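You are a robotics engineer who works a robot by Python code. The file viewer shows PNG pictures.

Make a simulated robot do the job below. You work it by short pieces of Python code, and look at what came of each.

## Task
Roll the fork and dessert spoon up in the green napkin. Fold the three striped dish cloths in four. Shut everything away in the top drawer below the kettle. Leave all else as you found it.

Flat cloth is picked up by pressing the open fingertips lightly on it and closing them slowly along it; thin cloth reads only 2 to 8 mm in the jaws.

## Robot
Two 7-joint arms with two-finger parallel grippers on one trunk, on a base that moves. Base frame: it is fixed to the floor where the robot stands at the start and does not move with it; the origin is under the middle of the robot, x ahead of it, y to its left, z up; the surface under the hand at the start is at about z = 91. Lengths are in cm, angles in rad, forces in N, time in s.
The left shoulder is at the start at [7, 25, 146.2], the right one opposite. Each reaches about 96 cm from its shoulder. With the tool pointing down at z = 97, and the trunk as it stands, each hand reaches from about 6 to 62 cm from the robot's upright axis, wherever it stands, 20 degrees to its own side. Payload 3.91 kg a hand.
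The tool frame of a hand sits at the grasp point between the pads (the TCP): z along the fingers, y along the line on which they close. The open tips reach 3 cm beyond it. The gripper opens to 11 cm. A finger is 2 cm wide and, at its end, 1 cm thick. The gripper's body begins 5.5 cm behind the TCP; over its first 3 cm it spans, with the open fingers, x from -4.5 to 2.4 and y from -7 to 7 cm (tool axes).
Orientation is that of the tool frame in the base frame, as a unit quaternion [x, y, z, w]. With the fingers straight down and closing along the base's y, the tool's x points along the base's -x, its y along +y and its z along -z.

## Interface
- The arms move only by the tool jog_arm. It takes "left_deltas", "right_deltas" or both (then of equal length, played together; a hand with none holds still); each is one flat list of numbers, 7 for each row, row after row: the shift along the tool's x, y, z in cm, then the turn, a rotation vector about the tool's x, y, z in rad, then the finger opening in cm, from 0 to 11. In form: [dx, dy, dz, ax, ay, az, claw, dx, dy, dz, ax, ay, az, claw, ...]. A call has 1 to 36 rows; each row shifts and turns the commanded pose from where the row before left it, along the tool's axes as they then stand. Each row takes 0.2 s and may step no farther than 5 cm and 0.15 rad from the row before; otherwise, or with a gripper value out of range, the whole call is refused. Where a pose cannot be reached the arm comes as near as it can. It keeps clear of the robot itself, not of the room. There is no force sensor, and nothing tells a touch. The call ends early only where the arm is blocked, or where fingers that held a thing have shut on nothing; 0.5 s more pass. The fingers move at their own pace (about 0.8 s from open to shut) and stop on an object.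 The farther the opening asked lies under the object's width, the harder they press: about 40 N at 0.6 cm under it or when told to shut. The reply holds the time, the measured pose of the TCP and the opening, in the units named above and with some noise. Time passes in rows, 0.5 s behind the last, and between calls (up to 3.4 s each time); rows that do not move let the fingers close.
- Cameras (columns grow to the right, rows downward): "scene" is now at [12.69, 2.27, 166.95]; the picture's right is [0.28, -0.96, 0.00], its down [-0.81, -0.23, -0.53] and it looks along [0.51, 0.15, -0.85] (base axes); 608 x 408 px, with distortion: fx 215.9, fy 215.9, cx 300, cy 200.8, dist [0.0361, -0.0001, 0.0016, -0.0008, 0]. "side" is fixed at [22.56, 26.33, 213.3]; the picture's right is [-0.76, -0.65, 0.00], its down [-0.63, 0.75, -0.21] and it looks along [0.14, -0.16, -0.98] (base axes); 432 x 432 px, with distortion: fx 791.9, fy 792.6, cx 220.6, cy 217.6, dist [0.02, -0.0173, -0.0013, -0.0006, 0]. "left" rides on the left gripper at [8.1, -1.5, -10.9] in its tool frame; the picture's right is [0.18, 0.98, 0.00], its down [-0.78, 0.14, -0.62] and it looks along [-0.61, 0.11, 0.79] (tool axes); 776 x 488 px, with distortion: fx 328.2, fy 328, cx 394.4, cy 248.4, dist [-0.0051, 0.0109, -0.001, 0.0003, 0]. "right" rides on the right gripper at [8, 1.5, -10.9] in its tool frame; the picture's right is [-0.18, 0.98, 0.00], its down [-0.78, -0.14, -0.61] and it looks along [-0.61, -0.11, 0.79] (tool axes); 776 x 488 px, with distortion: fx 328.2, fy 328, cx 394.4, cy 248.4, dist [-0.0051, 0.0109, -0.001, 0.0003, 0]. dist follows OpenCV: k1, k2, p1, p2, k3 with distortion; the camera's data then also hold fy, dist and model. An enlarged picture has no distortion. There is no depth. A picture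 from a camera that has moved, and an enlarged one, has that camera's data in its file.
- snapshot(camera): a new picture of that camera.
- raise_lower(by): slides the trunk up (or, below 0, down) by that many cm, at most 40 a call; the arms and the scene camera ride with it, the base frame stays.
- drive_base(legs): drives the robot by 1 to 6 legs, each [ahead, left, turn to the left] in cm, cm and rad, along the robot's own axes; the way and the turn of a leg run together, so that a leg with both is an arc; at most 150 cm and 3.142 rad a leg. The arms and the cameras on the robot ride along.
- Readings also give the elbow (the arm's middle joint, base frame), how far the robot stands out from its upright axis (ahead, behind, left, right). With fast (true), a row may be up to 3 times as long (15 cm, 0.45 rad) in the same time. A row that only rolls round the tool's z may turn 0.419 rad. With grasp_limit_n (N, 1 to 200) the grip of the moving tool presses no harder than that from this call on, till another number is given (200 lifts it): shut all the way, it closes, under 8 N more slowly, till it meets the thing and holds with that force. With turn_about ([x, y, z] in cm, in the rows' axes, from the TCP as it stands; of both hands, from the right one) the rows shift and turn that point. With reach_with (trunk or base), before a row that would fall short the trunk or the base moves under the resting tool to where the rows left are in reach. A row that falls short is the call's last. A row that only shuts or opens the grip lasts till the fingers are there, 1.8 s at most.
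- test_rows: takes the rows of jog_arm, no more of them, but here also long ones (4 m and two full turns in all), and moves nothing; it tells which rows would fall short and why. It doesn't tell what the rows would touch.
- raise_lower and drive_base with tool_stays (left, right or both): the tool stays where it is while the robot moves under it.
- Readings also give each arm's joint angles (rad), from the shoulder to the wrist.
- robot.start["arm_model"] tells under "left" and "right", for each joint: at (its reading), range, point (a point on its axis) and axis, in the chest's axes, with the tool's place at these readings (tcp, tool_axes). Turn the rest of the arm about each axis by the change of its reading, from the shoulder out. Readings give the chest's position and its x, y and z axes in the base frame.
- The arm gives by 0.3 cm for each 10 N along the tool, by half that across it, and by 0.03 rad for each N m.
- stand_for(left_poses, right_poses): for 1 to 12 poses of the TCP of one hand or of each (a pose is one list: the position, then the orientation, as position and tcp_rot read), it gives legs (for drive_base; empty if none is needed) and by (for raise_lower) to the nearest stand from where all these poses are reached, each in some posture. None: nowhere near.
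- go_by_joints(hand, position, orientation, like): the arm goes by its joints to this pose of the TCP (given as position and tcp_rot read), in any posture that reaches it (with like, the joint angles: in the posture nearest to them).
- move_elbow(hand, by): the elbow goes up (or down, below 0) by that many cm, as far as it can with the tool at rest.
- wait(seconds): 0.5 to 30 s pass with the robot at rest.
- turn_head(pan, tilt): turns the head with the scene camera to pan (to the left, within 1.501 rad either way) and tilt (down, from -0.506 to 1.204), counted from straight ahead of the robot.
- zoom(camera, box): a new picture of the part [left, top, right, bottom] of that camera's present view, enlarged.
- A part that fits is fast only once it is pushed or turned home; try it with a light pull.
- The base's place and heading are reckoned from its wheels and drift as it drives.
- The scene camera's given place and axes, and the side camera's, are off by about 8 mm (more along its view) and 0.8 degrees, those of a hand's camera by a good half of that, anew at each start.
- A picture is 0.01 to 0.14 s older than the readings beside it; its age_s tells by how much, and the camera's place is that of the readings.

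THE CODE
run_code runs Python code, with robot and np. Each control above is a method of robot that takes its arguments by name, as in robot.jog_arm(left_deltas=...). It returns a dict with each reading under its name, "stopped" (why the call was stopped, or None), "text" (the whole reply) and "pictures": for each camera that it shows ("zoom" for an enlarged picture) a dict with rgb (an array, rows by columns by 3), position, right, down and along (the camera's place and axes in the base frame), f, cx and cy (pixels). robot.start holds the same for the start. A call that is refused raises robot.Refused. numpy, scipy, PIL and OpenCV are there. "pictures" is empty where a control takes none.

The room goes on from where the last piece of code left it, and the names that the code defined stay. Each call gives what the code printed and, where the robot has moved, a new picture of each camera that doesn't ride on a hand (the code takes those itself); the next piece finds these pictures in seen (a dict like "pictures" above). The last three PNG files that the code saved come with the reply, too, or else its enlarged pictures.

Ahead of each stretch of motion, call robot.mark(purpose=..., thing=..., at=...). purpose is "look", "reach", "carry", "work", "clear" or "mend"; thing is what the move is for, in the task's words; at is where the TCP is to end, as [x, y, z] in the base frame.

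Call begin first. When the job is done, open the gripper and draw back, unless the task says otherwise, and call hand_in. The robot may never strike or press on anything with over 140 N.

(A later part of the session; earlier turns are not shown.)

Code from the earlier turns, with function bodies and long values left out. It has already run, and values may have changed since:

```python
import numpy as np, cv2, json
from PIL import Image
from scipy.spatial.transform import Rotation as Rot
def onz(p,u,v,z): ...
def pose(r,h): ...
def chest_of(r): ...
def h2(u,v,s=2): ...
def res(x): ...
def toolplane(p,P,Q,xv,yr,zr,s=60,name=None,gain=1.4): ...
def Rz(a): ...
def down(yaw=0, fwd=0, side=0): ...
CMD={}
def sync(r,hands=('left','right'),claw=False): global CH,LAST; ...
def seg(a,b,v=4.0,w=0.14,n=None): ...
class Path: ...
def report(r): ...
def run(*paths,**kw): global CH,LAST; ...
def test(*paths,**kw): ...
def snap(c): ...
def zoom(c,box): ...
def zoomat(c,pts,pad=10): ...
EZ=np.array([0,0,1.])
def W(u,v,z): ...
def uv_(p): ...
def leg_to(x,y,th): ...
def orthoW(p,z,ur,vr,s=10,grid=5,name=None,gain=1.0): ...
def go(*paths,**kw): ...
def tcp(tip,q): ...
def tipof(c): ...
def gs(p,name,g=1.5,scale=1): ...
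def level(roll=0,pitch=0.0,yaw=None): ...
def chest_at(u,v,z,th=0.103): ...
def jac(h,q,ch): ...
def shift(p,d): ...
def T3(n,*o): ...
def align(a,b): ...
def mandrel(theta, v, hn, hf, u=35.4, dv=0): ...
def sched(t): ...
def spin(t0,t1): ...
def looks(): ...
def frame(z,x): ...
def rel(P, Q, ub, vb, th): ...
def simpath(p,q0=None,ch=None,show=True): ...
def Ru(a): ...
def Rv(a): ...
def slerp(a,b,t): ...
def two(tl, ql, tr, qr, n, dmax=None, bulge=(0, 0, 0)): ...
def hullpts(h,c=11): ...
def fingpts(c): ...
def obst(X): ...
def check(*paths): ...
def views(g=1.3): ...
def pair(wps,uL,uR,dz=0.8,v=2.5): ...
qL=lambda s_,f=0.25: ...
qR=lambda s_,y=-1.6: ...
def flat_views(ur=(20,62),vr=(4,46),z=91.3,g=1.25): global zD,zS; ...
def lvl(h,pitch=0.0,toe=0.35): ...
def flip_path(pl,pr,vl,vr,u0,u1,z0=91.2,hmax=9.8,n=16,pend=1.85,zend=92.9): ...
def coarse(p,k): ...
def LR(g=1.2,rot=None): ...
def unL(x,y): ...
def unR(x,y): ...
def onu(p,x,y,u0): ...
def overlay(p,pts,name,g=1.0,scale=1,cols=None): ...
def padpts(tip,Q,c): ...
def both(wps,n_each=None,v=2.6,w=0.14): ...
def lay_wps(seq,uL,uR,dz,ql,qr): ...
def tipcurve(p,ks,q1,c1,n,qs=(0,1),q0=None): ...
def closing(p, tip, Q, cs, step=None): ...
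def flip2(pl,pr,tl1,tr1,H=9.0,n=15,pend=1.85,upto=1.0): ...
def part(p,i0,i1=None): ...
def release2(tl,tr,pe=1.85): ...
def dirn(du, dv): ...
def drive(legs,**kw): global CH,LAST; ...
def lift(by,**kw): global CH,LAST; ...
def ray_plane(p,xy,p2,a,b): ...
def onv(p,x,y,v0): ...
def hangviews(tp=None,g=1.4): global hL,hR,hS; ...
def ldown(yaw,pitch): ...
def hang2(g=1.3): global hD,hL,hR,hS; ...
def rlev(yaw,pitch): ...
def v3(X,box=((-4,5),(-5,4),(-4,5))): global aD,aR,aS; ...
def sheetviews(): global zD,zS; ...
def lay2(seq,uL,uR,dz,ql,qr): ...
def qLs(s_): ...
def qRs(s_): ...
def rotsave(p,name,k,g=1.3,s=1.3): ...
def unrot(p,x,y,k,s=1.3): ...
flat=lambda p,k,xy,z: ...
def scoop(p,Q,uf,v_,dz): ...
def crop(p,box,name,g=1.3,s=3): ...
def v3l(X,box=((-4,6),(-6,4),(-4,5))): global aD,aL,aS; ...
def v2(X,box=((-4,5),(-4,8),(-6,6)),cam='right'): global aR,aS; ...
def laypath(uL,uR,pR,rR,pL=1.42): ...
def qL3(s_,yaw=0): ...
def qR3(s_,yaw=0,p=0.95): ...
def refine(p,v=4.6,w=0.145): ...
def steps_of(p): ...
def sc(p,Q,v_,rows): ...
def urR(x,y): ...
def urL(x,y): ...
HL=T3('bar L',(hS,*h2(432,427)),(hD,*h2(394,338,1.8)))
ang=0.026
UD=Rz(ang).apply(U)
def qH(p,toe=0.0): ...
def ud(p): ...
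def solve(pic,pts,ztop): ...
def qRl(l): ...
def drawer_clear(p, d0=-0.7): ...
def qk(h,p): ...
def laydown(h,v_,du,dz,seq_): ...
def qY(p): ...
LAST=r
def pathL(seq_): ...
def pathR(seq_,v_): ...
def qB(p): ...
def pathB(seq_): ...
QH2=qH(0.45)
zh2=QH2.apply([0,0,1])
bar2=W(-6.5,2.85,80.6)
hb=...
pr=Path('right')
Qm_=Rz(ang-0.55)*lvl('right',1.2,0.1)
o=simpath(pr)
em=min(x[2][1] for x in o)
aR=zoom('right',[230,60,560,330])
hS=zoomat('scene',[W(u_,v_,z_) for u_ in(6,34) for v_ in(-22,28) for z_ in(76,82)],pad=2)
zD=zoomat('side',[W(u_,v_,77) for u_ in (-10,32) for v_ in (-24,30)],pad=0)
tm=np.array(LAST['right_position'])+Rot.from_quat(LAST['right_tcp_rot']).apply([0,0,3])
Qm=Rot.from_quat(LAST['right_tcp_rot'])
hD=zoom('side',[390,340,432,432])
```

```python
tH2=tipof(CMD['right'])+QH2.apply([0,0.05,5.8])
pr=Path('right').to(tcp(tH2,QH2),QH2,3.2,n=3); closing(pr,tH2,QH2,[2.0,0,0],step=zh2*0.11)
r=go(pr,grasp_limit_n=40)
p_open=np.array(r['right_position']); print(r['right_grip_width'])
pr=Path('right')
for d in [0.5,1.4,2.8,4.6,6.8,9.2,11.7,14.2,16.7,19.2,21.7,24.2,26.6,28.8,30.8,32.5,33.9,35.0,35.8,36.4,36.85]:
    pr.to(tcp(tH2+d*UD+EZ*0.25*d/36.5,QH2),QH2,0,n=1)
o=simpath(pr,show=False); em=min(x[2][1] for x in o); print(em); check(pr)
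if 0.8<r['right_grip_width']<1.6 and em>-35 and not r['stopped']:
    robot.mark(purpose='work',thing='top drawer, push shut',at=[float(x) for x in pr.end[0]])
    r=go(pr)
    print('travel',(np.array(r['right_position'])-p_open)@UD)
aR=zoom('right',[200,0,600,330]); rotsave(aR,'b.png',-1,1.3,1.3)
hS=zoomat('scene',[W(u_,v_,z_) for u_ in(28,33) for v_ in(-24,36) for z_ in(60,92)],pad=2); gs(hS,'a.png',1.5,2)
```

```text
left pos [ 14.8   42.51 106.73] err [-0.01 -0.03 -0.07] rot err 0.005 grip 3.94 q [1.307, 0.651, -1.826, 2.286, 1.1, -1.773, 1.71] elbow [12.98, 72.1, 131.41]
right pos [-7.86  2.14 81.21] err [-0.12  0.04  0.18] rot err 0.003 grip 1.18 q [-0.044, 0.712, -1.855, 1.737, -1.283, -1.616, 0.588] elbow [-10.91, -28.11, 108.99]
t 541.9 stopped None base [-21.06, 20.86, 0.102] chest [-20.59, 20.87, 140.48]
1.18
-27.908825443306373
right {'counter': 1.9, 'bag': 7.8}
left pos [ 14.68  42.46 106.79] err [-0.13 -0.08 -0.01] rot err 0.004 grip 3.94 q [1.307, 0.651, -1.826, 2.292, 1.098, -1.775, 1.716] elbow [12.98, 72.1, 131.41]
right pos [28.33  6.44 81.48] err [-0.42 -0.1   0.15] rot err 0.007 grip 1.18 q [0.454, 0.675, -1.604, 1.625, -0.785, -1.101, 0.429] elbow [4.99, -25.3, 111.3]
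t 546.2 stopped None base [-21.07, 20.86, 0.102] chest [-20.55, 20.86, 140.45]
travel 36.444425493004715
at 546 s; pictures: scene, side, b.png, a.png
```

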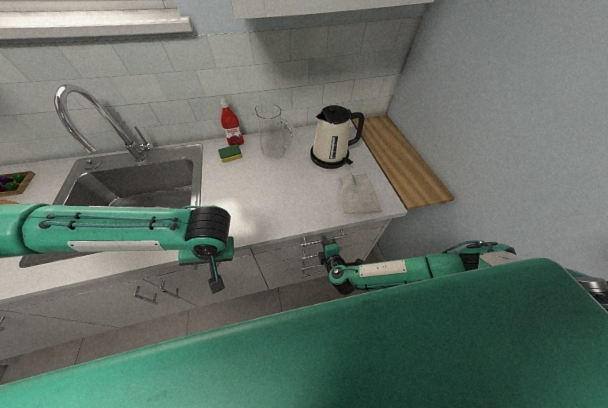

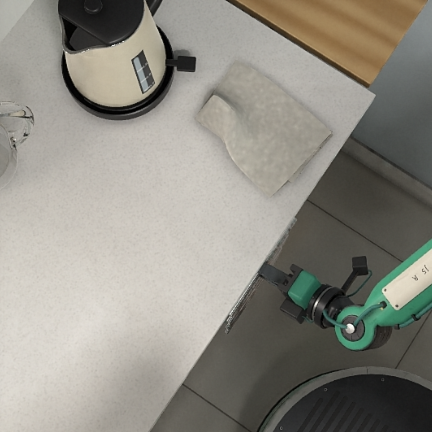

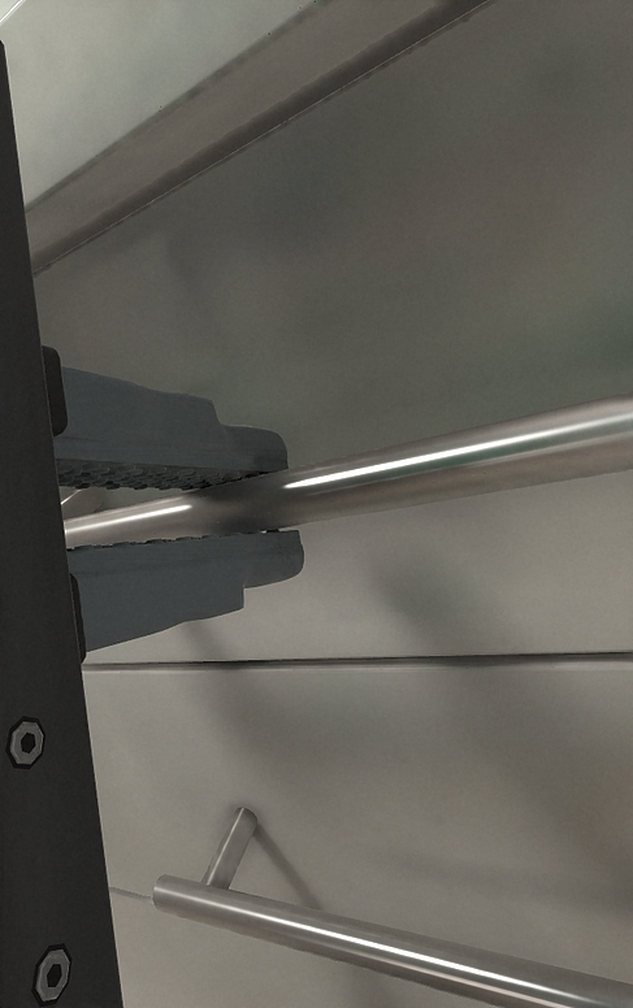

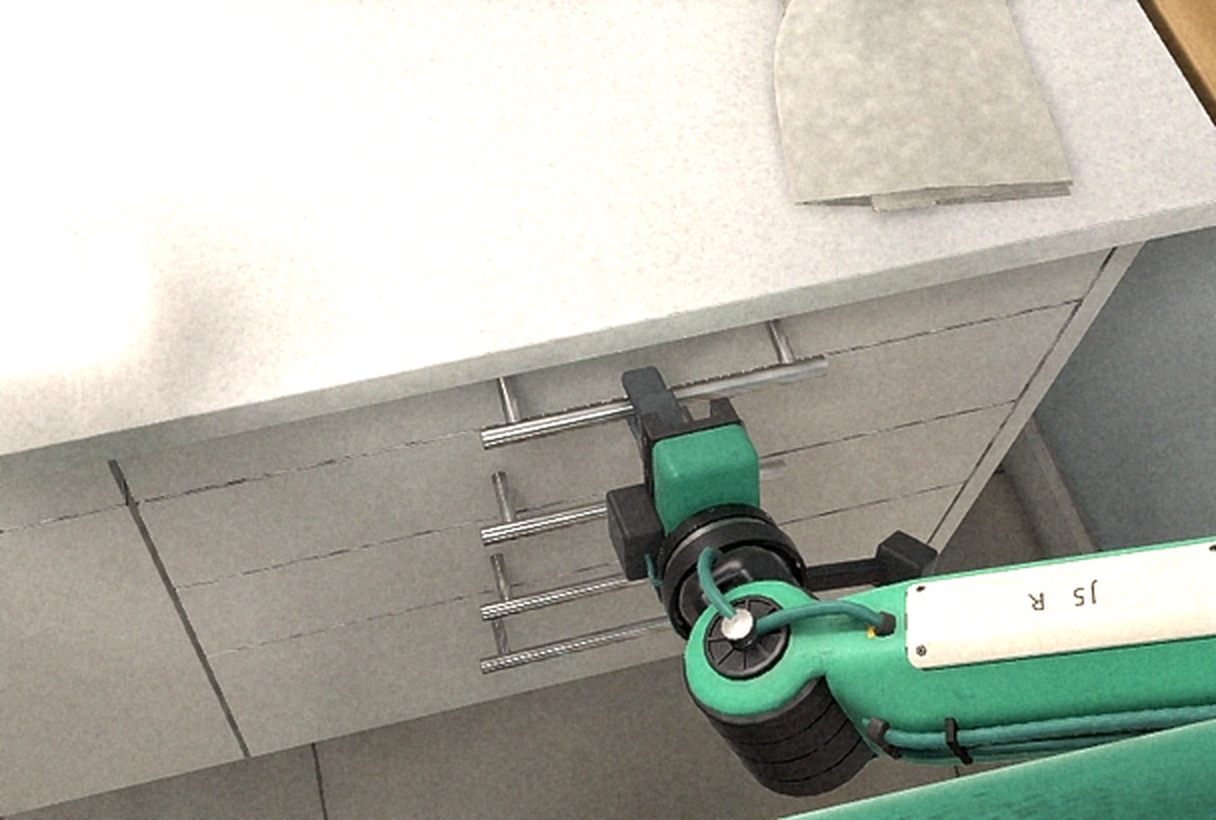

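```python
t=tipof(CMD['right'])
pr=Path('right')
for d,c in[(0.3,2.2),(0.6,3.4),(2.5,3.6),(5.5,4.5),(9,5.5),(12,6),(14,6)]: pr.to(tcp(t-zh2*d,QH2),QH2,c,n=1)
o=simpath(pr,show=False); em=min(x[2][1] for x in o); print(em); check(pr)
robot.mark(purpose='clear',thing='top drawer handle',at=[float(x) for x in pr.end[0]])
if em>-35: r=go(pr)
hS=zoomat('scene',[W(u_,v_,z_) for u_ in(28,33) for v_ in(-24,36) for z_ in(50,92)],pad=2); gs(hS,'a.png',1.5,2)
X=[onz(hS,*h2(0,0),80)]
overlay(hS,[HL],'a.png',1.5,2)
gs(snap('right'),'b.png',1.2,1.2)
s0_=robot.start['pictures']['scene']['rgb']; s1_=snap('scene')['rgb']
Image.fromarray(np.clip(np.vstack([s0_,s1_])*1.3,0,255).astype(np.uint8)).resize((912,1224),Image.LANCZOS).save('c.png')
```

```text
-29.819051083086247
right {'counter': 2.2, 'bag': 8.0}
left pos [ 14.83  42.47 106.72] err [ 0.02 -0.07 -0.08] rot err 0.003 grip 3.94 q [1.309, 0.651, -1.824, 2.29, 1.101, -1.775, 1.714] elbow [13.01, 72.22, 131.29]
right pos [16.12  4.93 87.54] err [-0.11 -0.08  0.12] rot err 0.004 grip 5.98 q [0.321, 0.815, -1.672, 1.969, -0.906, -1.335, 0.361] elbow [0.21, -30.09, 112.9]
t 548.2 stopped None base [-21.06, 20.86, 0.102] chest [-20.47, 20.84, 140.34]
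at 548 s; pictures: scene, side, a.png, b.png, c.png
```

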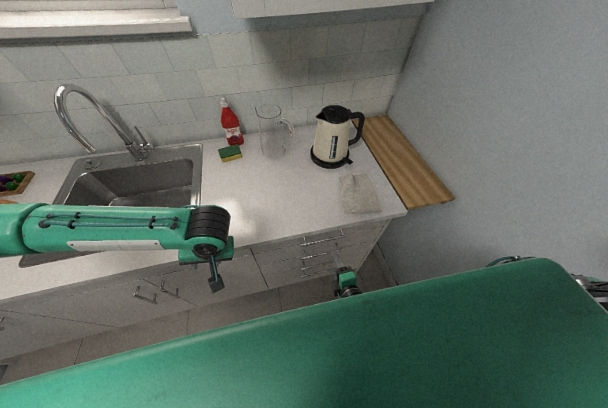

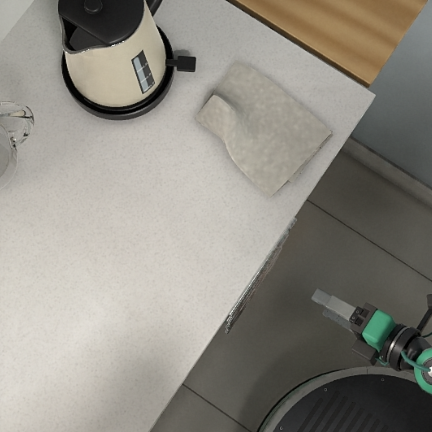

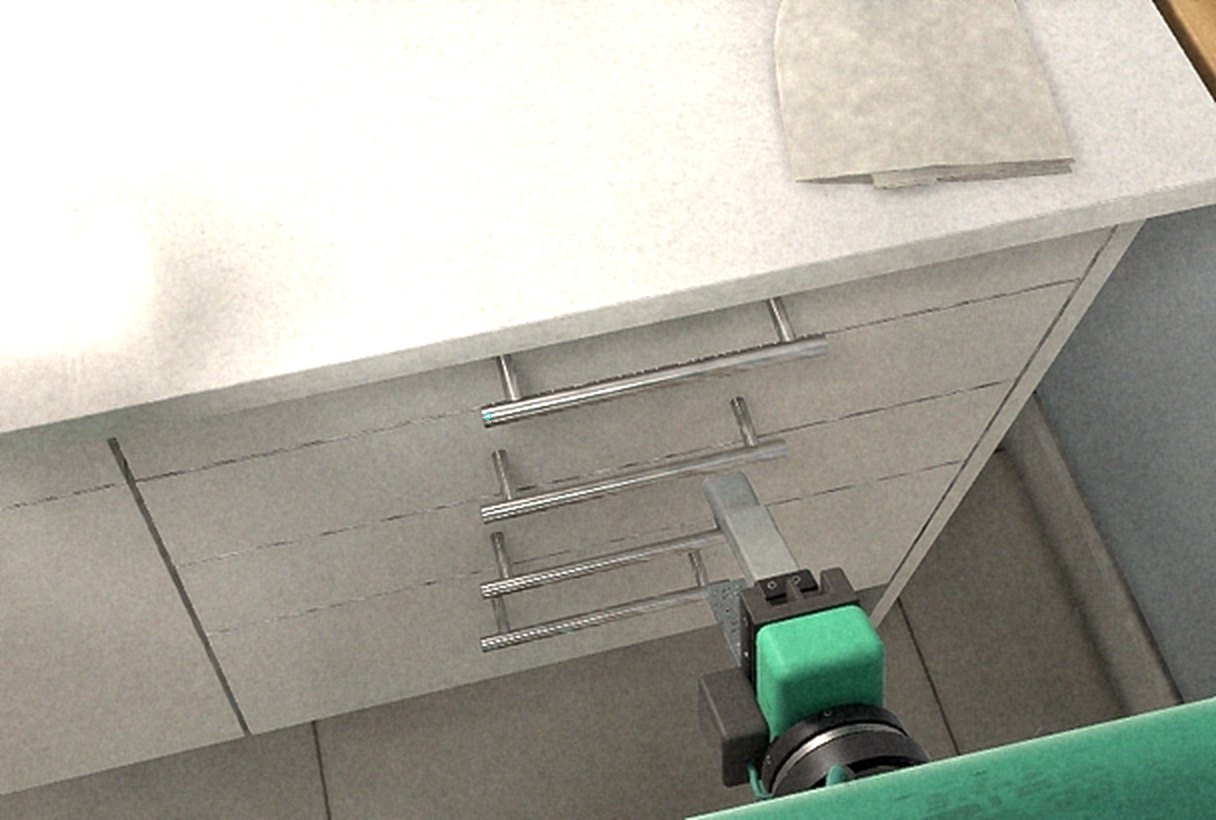

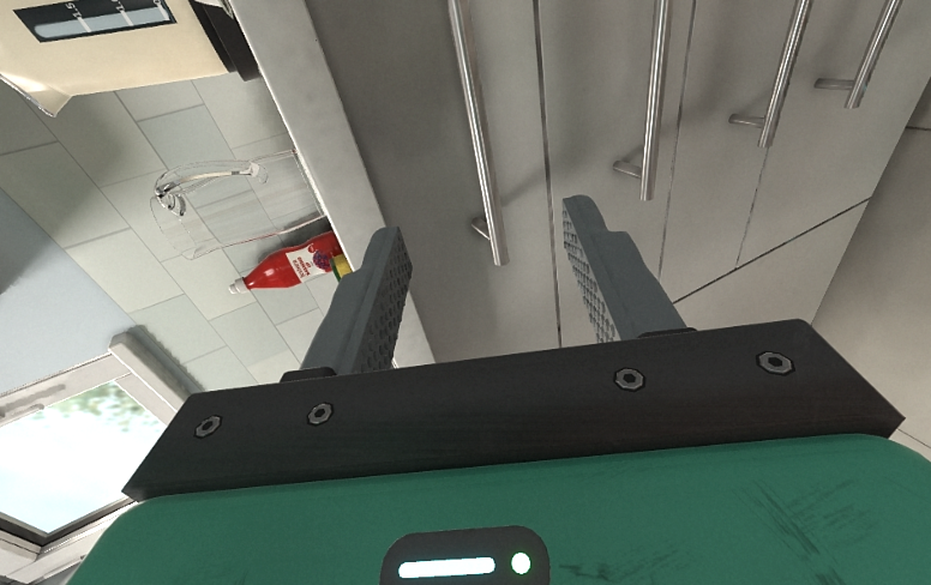

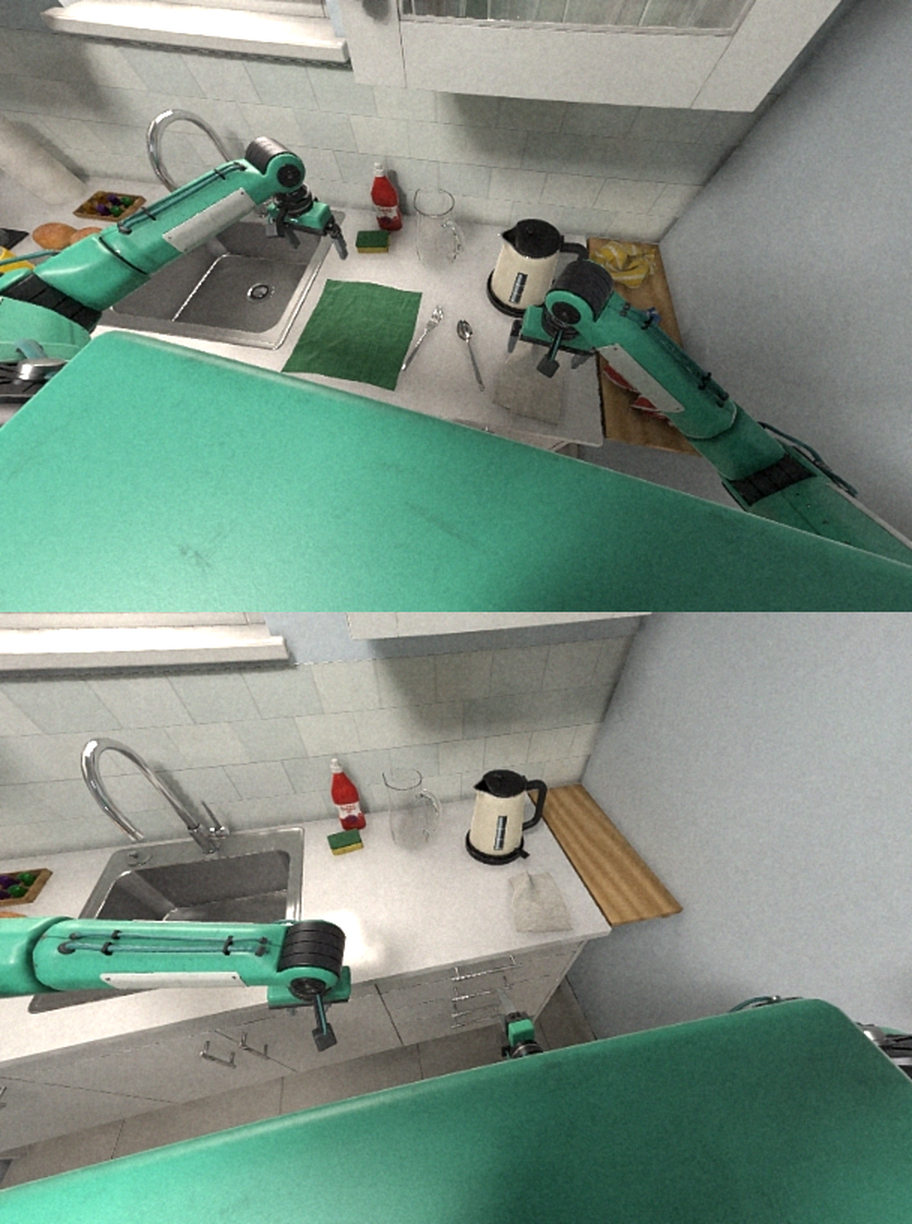

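Request:
hand_in()

```text
Handed in.
```

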